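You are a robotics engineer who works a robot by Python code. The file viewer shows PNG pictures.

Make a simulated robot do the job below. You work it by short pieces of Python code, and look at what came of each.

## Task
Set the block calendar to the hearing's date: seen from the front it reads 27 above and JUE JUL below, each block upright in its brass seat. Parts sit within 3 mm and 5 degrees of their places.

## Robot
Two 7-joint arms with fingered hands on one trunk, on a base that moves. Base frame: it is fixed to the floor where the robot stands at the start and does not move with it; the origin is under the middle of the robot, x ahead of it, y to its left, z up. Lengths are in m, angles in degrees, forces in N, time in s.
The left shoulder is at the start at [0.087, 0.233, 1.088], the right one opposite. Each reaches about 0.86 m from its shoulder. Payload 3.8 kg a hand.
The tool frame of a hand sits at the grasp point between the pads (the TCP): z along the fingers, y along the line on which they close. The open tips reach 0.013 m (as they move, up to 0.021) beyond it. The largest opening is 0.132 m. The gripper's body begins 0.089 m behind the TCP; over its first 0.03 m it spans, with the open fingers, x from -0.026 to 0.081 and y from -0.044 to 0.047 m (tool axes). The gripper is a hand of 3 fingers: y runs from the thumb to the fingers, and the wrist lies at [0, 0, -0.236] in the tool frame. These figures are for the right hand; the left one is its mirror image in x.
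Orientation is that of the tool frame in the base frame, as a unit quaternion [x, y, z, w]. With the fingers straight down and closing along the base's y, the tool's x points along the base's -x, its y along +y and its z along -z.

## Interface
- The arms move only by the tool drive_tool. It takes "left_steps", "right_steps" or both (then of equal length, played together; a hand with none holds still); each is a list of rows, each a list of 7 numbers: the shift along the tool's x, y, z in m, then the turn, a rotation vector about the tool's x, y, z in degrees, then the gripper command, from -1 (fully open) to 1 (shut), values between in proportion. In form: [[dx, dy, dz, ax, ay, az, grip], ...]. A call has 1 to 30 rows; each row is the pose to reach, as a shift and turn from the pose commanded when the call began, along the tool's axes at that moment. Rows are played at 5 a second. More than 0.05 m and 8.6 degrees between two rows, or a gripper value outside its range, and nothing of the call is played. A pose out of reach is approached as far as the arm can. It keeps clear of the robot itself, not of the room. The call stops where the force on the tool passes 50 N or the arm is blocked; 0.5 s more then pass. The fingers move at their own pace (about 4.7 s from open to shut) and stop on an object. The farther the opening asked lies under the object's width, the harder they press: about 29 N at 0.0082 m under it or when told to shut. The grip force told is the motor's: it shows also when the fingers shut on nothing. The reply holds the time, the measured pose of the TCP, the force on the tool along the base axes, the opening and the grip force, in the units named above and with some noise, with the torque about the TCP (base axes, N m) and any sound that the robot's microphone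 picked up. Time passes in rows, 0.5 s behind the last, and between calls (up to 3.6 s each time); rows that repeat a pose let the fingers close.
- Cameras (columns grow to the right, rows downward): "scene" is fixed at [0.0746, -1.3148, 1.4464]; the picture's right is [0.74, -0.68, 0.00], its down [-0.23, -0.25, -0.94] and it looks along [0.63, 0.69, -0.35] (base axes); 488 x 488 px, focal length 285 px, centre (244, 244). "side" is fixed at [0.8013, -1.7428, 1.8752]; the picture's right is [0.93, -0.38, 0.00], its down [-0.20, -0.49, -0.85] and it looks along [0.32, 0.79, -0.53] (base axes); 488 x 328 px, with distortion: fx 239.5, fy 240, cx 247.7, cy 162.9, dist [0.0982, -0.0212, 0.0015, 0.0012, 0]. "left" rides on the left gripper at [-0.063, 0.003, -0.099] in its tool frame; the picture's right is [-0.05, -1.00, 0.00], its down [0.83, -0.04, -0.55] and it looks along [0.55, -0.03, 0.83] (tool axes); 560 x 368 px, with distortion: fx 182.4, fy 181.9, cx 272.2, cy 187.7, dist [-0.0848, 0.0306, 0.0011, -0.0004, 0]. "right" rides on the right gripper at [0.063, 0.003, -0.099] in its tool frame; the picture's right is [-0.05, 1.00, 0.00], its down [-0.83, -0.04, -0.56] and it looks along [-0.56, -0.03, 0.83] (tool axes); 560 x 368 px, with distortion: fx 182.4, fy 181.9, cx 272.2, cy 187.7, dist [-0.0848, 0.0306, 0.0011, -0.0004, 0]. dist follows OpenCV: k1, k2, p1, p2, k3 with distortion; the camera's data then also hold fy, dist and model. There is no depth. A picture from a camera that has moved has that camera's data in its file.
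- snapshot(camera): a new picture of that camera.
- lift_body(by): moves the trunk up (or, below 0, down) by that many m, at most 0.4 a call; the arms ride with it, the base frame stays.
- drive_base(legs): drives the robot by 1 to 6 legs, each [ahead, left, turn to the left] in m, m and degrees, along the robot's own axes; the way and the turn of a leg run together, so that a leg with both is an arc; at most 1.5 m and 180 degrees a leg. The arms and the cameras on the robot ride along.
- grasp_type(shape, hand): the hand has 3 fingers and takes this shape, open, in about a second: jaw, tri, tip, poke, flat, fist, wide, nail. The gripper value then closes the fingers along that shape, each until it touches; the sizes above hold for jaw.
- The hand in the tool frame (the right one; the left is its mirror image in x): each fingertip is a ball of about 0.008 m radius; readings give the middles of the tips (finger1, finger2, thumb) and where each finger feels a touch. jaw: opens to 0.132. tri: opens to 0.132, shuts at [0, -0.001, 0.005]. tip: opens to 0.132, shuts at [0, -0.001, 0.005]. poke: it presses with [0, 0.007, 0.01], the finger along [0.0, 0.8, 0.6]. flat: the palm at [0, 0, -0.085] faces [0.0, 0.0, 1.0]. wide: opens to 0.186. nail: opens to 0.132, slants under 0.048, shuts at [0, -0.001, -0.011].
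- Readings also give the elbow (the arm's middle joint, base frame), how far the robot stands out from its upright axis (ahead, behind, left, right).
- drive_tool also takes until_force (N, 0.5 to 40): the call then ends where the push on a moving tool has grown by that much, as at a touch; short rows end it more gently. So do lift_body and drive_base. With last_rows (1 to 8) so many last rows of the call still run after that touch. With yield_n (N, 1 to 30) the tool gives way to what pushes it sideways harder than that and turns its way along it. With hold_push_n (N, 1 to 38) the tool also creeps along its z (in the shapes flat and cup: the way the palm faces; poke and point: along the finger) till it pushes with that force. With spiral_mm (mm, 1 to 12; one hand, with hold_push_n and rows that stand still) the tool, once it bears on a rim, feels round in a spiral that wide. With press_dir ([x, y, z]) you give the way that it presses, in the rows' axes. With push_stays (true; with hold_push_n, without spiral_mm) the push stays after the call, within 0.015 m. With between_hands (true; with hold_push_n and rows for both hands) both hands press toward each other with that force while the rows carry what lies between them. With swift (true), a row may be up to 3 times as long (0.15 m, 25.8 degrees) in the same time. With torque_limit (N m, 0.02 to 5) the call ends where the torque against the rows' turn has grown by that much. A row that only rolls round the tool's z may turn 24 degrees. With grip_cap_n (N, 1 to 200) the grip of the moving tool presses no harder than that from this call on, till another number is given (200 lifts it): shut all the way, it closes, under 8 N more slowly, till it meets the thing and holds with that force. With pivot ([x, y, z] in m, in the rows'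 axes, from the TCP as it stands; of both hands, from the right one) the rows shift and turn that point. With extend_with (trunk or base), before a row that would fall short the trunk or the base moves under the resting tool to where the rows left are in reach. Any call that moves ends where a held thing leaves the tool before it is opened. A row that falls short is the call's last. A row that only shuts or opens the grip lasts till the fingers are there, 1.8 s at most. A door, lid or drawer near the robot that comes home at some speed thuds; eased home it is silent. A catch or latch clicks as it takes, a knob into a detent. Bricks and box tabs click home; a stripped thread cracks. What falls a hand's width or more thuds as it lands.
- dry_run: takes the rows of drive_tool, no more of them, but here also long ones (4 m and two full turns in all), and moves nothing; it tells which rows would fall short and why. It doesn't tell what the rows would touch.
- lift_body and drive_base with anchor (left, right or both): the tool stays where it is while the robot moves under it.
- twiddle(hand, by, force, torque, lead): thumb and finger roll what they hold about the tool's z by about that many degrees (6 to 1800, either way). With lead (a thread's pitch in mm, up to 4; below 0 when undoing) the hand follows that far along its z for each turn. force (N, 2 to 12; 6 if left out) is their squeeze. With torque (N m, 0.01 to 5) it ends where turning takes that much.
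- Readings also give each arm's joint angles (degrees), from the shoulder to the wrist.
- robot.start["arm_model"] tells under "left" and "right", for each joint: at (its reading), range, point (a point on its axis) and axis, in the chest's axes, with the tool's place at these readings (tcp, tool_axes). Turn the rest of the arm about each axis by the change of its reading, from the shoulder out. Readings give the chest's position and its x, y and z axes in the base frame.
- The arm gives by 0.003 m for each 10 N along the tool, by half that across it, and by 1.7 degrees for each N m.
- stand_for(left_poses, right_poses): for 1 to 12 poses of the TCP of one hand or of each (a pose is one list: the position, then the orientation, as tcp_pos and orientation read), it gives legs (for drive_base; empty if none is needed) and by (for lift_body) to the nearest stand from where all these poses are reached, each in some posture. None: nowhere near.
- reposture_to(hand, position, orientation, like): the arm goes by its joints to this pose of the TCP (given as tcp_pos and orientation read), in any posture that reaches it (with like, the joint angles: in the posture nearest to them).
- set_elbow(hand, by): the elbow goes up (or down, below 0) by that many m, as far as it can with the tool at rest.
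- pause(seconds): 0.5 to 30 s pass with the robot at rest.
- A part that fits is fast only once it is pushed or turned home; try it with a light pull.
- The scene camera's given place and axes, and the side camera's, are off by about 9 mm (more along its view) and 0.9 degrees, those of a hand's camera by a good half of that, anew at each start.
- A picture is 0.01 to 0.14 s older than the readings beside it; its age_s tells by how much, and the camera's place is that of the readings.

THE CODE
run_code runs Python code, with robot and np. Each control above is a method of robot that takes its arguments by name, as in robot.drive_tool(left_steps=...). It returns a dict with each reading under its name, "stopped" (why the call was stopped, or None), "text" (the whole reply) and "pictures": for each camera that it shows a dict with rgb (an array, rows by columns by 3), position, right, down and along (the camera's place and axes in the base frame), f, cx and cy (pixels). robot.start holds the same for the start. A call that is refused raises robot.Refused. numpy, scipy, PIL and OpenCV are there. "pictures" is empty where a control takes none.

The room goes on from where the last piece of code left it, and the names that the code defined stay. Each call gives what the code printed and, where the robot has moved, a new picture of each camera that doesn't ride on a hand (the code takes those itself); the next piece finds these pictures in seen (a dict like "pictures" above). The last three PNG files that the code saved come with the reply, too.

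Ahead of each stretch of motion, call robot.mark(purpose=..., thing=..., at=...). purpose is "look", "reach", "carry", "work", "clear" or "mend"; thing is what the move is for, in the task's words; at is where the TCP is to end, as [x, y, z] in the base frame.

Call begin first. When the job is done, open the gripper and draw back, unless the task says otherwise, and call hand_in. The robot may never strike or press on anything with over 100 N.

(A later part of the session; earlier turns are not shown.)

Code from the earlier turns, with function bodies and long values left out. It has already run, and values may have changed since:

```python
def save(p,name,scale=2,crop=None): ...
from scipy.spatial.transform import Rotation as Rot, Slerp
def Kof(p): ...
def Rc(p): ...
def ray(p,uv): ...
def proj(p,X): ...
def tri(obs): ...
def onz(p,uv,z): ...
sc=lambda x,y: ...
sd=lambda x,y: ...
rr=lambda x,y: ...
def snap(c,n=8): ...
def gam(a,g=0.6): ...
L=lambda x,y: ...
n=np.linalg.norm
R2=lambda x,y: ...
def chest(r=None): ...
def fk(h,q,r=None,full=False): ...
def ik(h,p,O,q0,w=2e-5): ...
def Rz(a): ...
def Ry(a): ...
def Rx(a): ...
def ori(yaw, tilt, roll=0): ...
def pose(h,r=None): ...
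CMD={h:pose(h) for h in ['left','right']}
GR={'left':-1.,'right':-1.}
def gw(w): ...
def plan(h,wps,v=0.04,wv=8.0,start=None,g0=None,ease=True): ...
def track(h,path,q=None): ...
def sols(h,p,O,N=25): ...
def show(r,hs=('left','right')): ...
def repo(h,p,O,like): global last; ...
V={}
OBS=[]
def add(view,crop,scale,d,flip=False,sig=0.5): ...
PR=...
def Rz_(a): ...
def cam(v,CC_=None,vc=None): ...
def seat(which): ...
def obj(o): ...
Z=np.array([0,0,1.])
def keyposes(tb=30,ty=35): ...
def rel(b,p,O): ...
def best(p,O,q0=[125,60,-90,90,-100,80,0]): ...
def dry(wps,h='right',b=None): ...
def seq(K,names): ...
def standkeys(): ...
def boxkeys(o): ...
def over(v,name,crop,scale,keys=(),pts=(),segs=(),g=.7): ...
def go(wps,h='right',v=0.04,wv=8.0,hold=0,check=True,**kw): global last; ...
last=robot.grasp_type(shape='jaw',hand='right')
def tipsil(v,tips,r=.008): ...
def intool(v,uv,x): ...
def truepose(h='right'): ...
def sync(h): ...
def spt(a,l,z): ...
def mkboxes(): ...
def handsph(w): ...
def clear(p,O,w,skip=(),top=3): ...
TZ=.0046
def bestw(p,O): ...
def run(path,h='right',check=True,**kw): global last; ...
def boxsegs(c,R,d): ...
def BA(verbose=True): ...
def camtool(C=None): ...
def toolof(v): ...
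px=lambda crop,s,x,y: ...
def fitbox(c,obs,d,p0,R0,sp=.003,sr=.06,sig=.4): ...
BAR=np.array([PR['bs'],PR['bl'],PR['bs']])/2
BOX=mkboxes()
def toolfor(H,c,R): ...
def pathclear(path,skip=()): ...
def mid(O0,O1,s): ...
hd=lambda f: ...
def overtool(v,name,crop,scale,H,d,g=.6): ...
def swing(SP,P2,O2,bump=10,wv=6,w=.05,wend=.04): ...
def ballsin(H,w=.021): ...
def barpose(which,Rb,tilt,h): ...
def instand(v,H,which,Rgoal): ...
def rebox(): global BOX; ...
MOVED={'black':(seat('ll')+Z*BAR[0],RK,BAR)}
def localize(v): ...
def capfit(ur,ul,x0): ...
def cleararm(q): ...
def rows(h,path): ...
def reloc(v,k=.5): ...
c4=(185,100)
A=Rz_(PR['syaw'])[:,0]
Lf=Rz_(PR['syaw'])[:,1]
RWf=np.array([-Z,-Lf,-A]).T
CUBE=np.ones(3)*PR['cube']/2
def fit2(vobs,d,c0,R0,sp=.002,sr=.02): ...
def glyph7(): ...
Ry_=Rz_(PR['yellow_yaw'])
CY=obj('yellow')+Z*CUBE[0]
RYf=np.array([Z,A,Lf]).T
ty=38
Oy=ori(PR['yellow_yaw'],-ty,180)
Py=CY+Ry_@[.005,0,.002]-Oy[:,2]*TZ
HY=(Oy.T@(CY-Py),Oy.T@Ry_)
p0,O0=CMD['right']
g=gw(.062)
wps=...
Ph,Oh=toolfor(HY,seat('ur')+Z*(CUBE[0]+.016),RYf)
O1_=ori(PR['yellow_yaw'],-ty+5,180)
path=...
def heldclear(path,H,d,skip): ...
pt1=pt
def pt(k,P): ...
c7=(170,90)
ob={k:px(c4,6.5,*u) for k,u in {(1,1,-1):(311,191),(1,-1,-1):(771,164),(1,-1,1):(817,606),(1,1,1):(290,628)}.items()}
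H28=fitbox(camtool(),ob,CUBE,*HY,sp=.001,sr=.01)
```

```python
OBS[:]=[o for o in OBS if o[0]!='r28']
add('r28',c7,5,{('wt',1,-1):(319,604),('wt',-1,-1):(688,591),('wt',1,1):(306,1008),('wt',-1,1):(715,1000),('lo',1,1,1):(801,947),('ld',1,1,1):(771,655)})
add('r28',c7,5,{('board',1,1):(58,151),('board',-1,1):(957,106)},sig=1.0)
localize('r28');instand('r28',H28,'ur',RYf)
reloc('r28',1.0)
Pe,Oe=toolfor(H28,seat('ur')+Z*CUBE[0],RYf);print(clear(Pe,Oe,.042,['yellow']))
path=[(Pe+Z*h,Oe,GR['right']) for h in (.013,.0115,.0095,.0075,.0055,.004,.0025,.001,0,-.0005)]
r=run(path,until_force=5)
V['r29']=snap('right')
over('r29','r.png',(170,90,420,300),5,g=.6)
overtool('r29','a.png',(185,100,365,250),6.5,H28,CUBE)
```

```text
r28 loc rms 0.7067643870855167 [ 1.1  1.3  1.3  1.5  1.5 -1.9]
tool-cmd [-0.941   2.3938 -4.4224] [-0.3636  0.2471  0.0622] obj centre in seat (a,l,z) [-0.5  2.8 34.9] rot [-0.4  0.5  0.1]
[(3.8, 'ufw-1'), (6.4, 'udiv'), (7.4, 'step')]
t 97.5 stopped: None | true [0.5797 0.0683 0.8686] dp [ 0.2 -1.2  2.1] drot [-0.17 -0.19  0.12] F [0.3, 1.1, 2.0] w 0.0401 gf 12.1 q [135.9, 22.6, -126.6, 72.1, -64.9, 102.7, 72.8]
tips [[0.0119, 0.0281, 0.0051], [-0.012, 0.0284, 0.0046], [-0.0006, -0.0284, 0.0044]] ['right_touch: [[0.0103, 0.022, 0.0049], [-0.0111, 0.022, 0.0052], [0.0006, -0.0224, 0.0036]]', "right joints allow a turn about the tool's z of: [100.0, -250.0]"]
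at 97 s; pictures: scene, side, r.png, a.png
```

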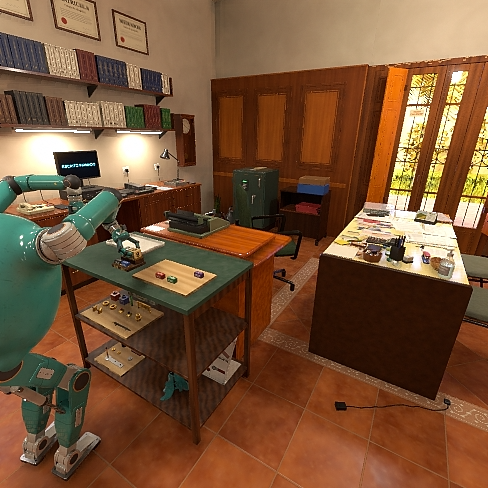

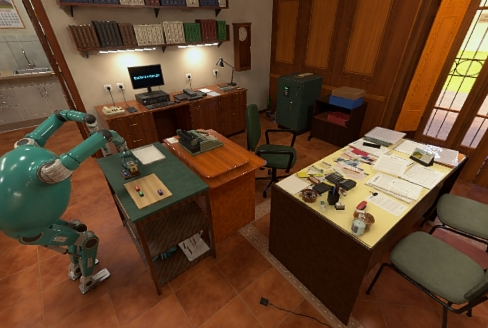

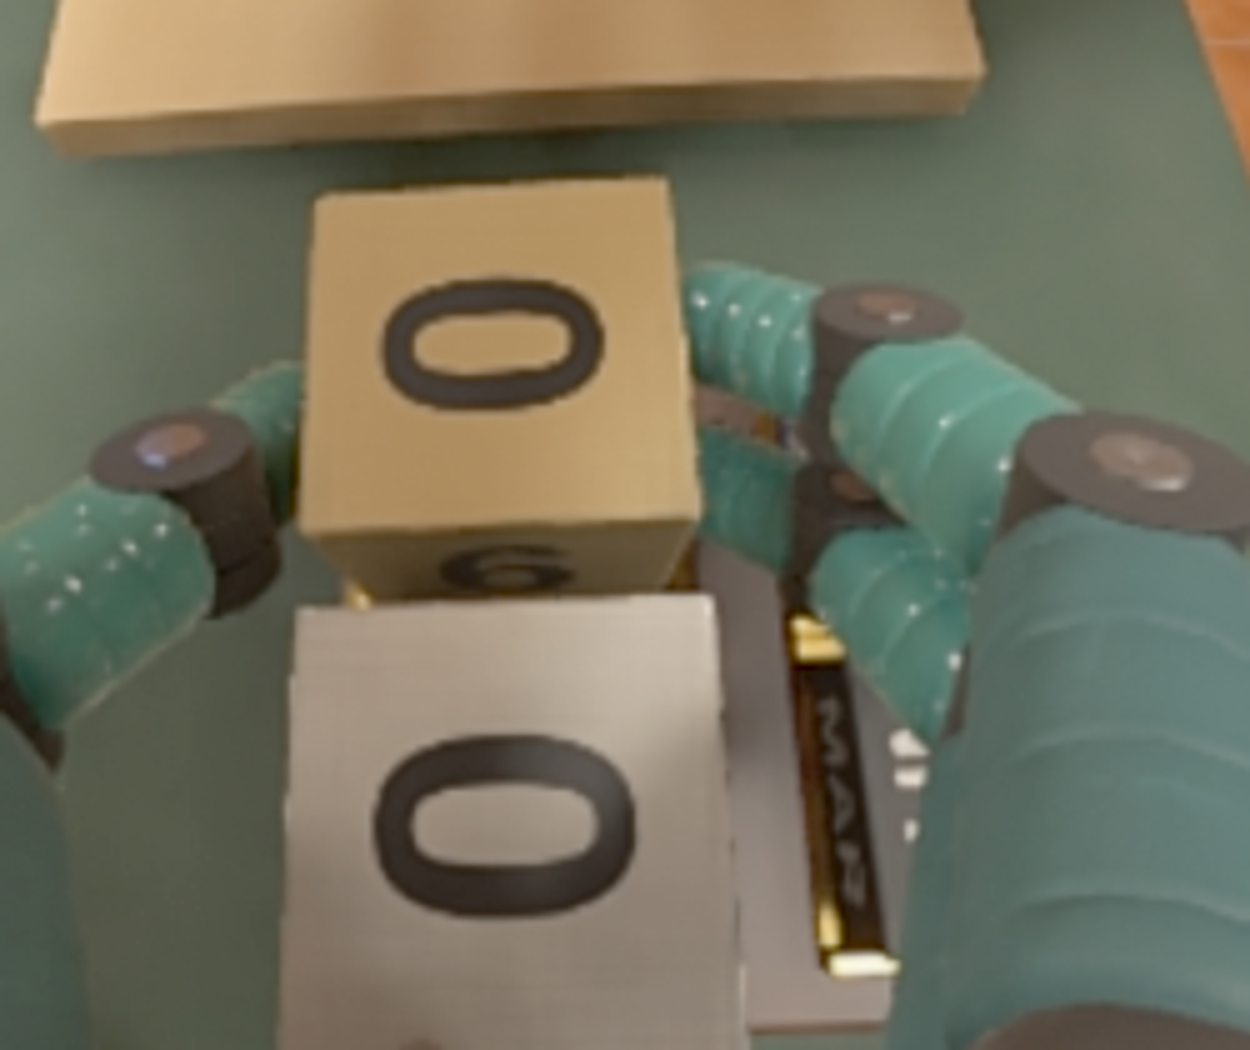

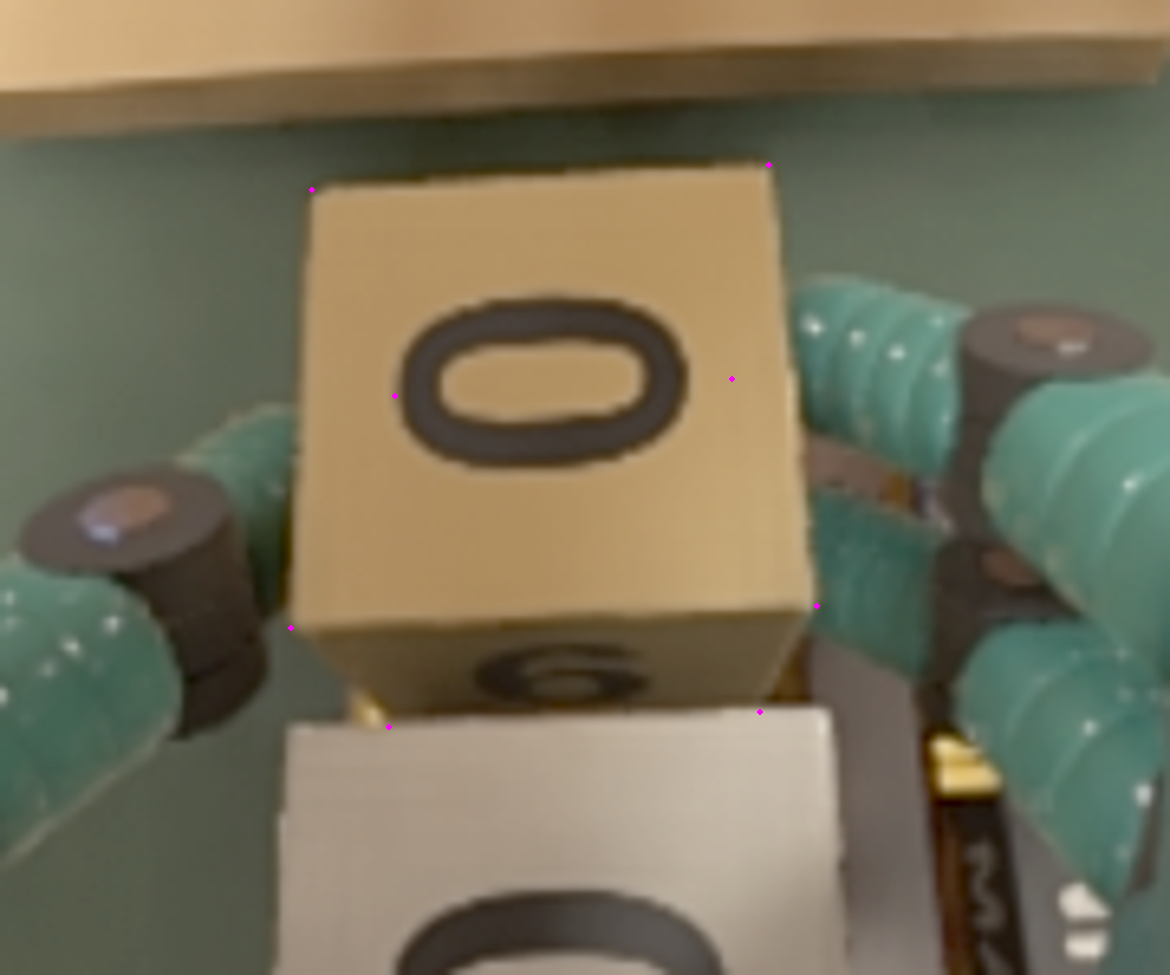

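```python
p0,O0=CMD['right'];Pend=np.array([.465,.0,.915]);Oend=ori(42,8,0)
wps=[(p0+Z*.05,O0,gw(.07)),(Pend+Z*.01+A*.02,mid(O0,Oend,.8),gw(.125)),(Pend,Oend,-1)]
path=[(p0+Z*.0005,O0,gw(.056))]+plan('right',wps,g0=gw(.058),v=.03)
MOVED['yellow']=(seat('ur')+Z*CUBE[0],RYf,CUBE);rebox()
print(len(path),pathclear(path),pathclear(path[4:]))
robot.mark(purpose='clear',thing='block with the 7',at=Pend.tolist())
r=run(path)
V['r30']=snap('right');V['l30']=snap('left')
save(gam(V['r30']['rgb'],.7)[::-1,::-1],'r.png',2.5)
over('r30','a.png',(200,150,380,290),7,standkeys(),g=.6)
over('l30','b.png',(355,0,560,140),6,standkeys(),segs=boxsegs(*BOX['yellow'])+boxsegs(*BOX['white']))
```

```text
15 [((6.1, 'yellow'), 0), ((8.8, 'yellow'), 1), ((16.2, 'yellow'), 2), ((28.0, 'yellow'), 4)] [((28.0, 'yellow'), 0), ((30.3, 'yellow'), 1), ((33.7, 'yellow'), 2), ((38.6, 'yellow'), 3)]
t 101.8 stopped: None | true [ 0.466  -0.0017  0.9166] dp [ 1.  -1.7  1.6] drot [ 0.31  0.02 -0.05] F [-0.4, 0.4, 0.5] w 0.1321 gf 0.1 q [152.1, 77.4, -115.4, 139.2, -79.1, 63.5, 162.6]
tips [[0.0117, 0.0736, 0.0061], [-0.0121, 0.0742, 0.0055], [0.0004, -0.0758, 0.0036]] ["right joints allow a turn about the tool's z of: [10.0, -330.0]"]
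at 102 s; pictures: scene, side, r.png, a.png, b.png
```

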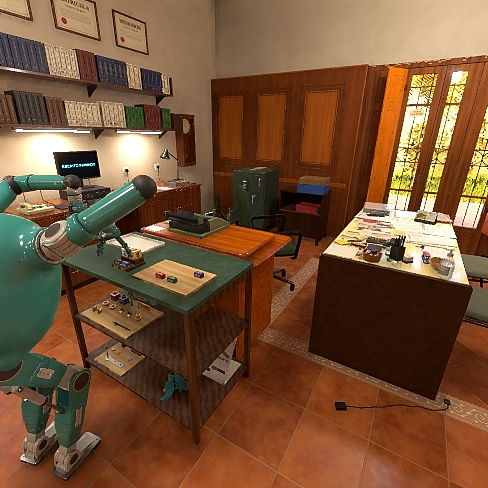

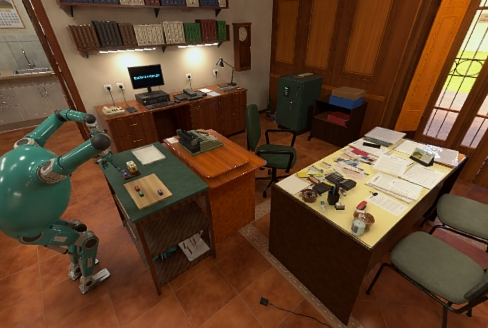

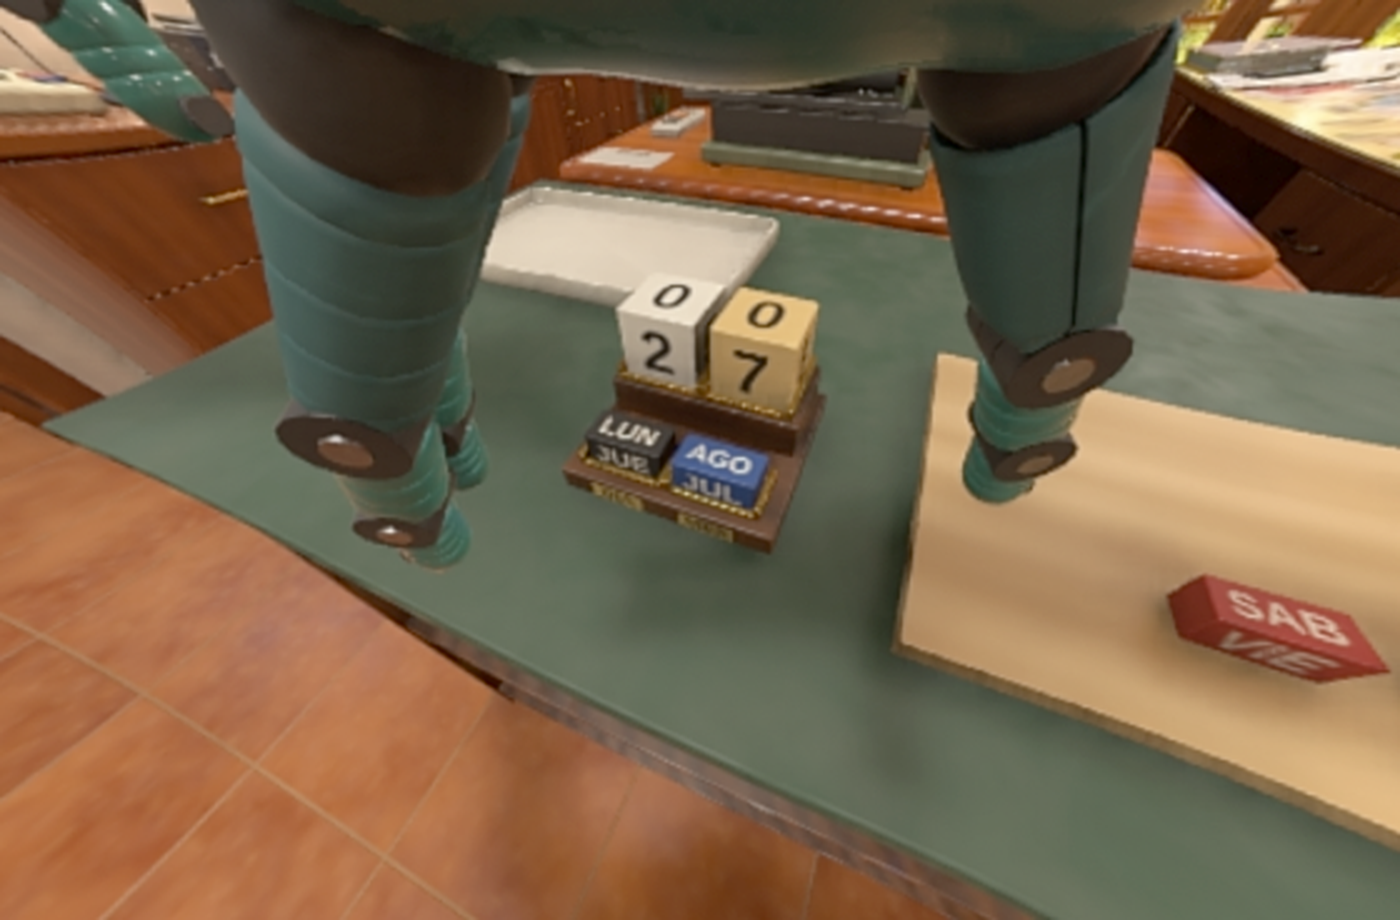

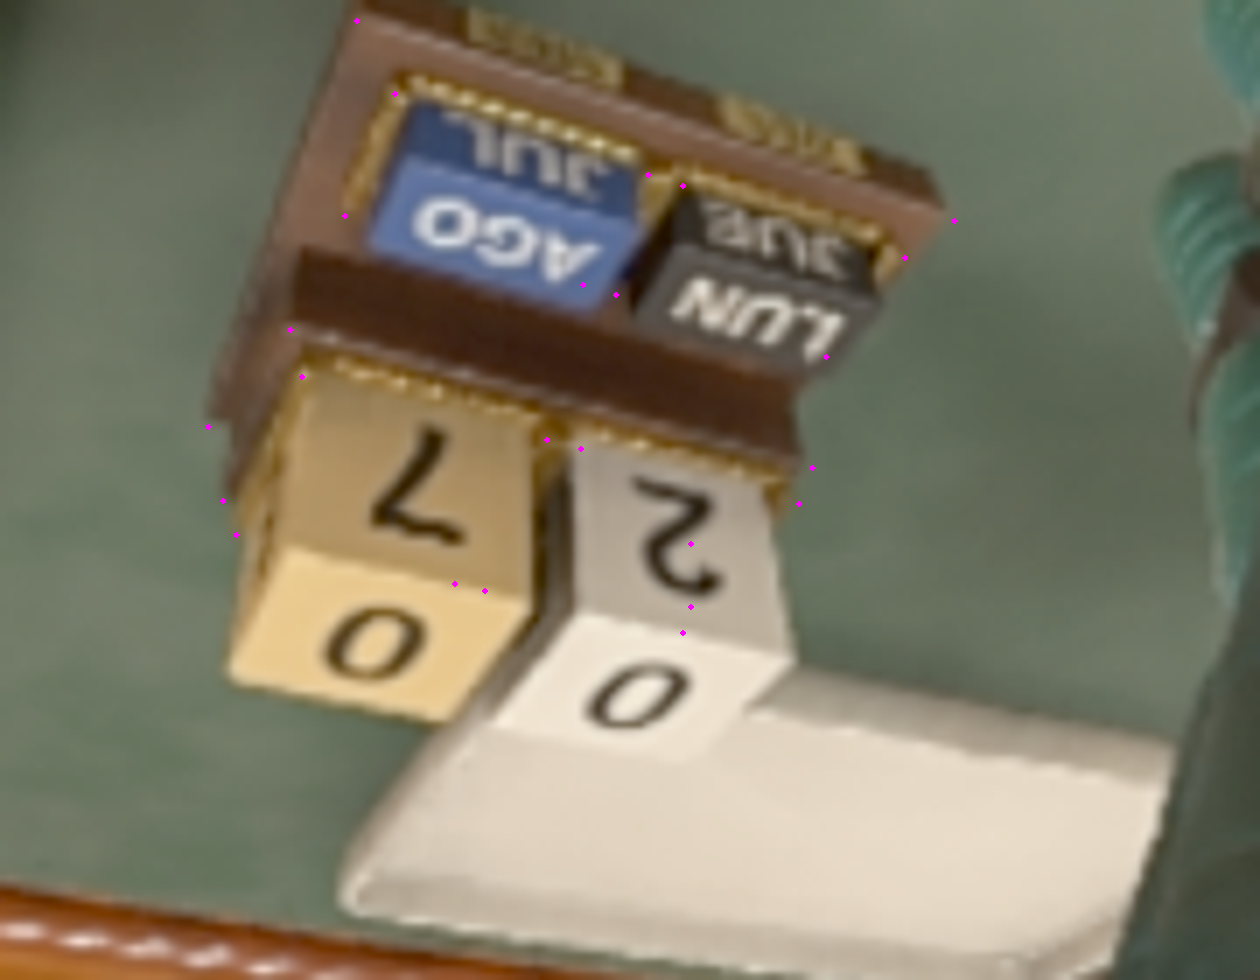

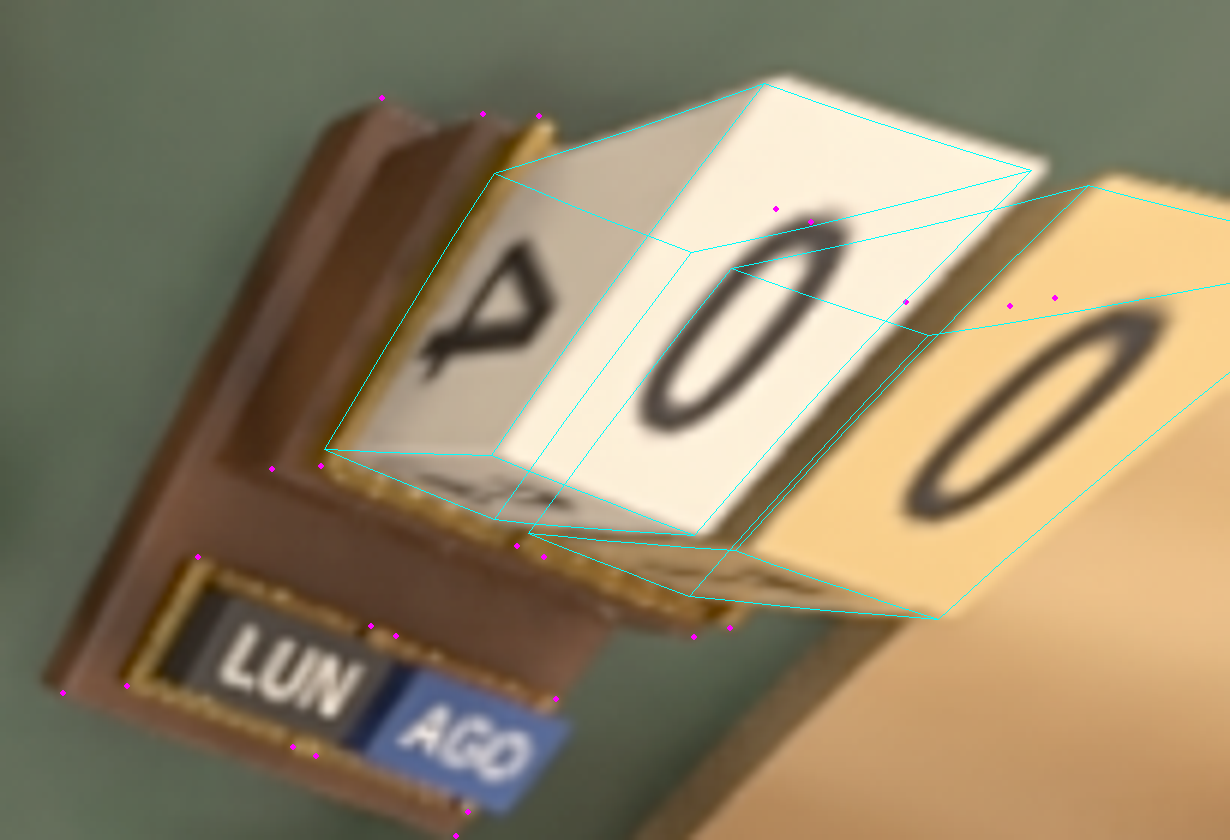

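```python
c8=(200,150);c9=(355,0)
add('r30',c8,7,{('pl',-1,-1,1):(355,13),('pl',-1,1,1):(948,212),('st',-1,-1,1):(291,324),('st',-1,1,1):(805,462),('st',-1,-1,0):(302,248),('lo',-1,-1,1):(394,89),('lo',1,-1,1):(345,211),('lo',-1,1,1):(902,254),('uo',-1,-1,1):(301,372)},sig=.7)
add('l30',c9,6,{('uo',1,1,1):(539,118),('pl',1,1,1):(382,101),('st',1,1,1):(483,115),('lo',1,1,1):(196,559),('lo',-1,1,1):(124,686),('pl',-1,1,0):(40,683),('uo',-1,-1,1):(734,629),('uo',-1,1,1):(321,467)})
T={'yellow':('ur',CUBE,{(1,-1,-1):(288,546),(1,-1,1):(535,604),(1,1,-1):(226,680),(1,1,1):(444,724)},{(1,-1,-1):(950,620),(1,-1,1):(745,549),(1,1,1):(1112,172)}),
'white':('ul',CUBE,{(-1,1,1):(580,613),(-1,-1,1):(795,660),(-1,1,-1):(487,730)},{(-1,1,1):(705,536),(-1,-1,1):(499,456),(-1,-1,-1):(783,73),(-1,1,-1):(1051,159)}),
'blue':('lr',BAR,{(1,-1,-1):(405,152),(1,1,-1):(643,225),(-1,-1,-1):(366,245),(-1,1,-1):(592,314)},{(1,-1,-1):(505,815),(-1,-1,-1):(574,722),(-1,1,-1):(423,668)}),
'black':('ll',BAR,{(1,-1,1):(682,238),(1,1,1):(881,298),(1,-1,-1):(630,323),(1,1,-1):(822,380)},{(1,-1,-1):(393,656),(1,1,-1):(232,600)})}
Rs=Rz_(PR['syaw'])
for k,(s_,d,a,b) in T.items():
    c0,R0,_=BOX[k];c,R=fit2({'r30':{q:px(c8,7,*u) for q,u in a.items()},'l30':{q:px(c9,6,*u) for q,u in b.items()}},d,c0,R0,sp=.004,sr=.08)
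    print(k,'offset mm',((c-c0)@Rs*1000).round(1),'angle',round(np.degrees(Rot.from_matrix(R@R0.T).magnitude()),1))
print(clear(*CMD['right'],.132))
```

```text
fit2 rms 0.4831932666670017 scale 1.0046990511539566 sd [0.4326 0.5038 0.4835] [array([ 0.3,  0.9,  0.3,  0.1,  1.1, -0.3]), array([ 0.4, -0.2,  0.2,  0.9, -1.2,  0. ])]
yellow offset mm [ 0.9 -0.7  0.5] angle 0.7
fit2 rms 0.4271273344201487 scale 1.003318022119814 sd [0.3766 0.4893 0.507 ] [array([ 0.3,  0.8, -0.2, -0.4,  1. , -0.2]), array([ 0.5, -0.4,  0.2,  0.7, -1.3,  0.1])]
white offset mm [0.7 0.1 0.9] angle 0.8
fit2 rms 0.5213112770326871 scale 1.005039352451109 sd [0.516  0.432  0.5701] [array([ 0.2,  0.9, -0.1, -0.5,  0.8,  0.4]), array([ 0.5, -0.4,  0.3,  0.9, -1.4,  0.2])]
blue offset mm [-0.2  0.2  0. ] angle 1.5
fit2 rms 0.497710715339245 scale 0.9986684211703966 sd [0.5659 0.5552 0.6047] [array([ 0.3,  0.7, -1. , -0.6,  1.1, -0.3]), array([ 0.6, -0.6,  0.3,  0.5, -1.1,  0.1])]
black offset mm [ 0.1 -0.3 -0.6] angle 3.6
[(87.8, 'board'), (98.7, 'blue'), (99.6, 'table')]
at 102 s; pictures: none, as the robot has not moved
```

Request:
hand_in()

```text
Handed in.
```

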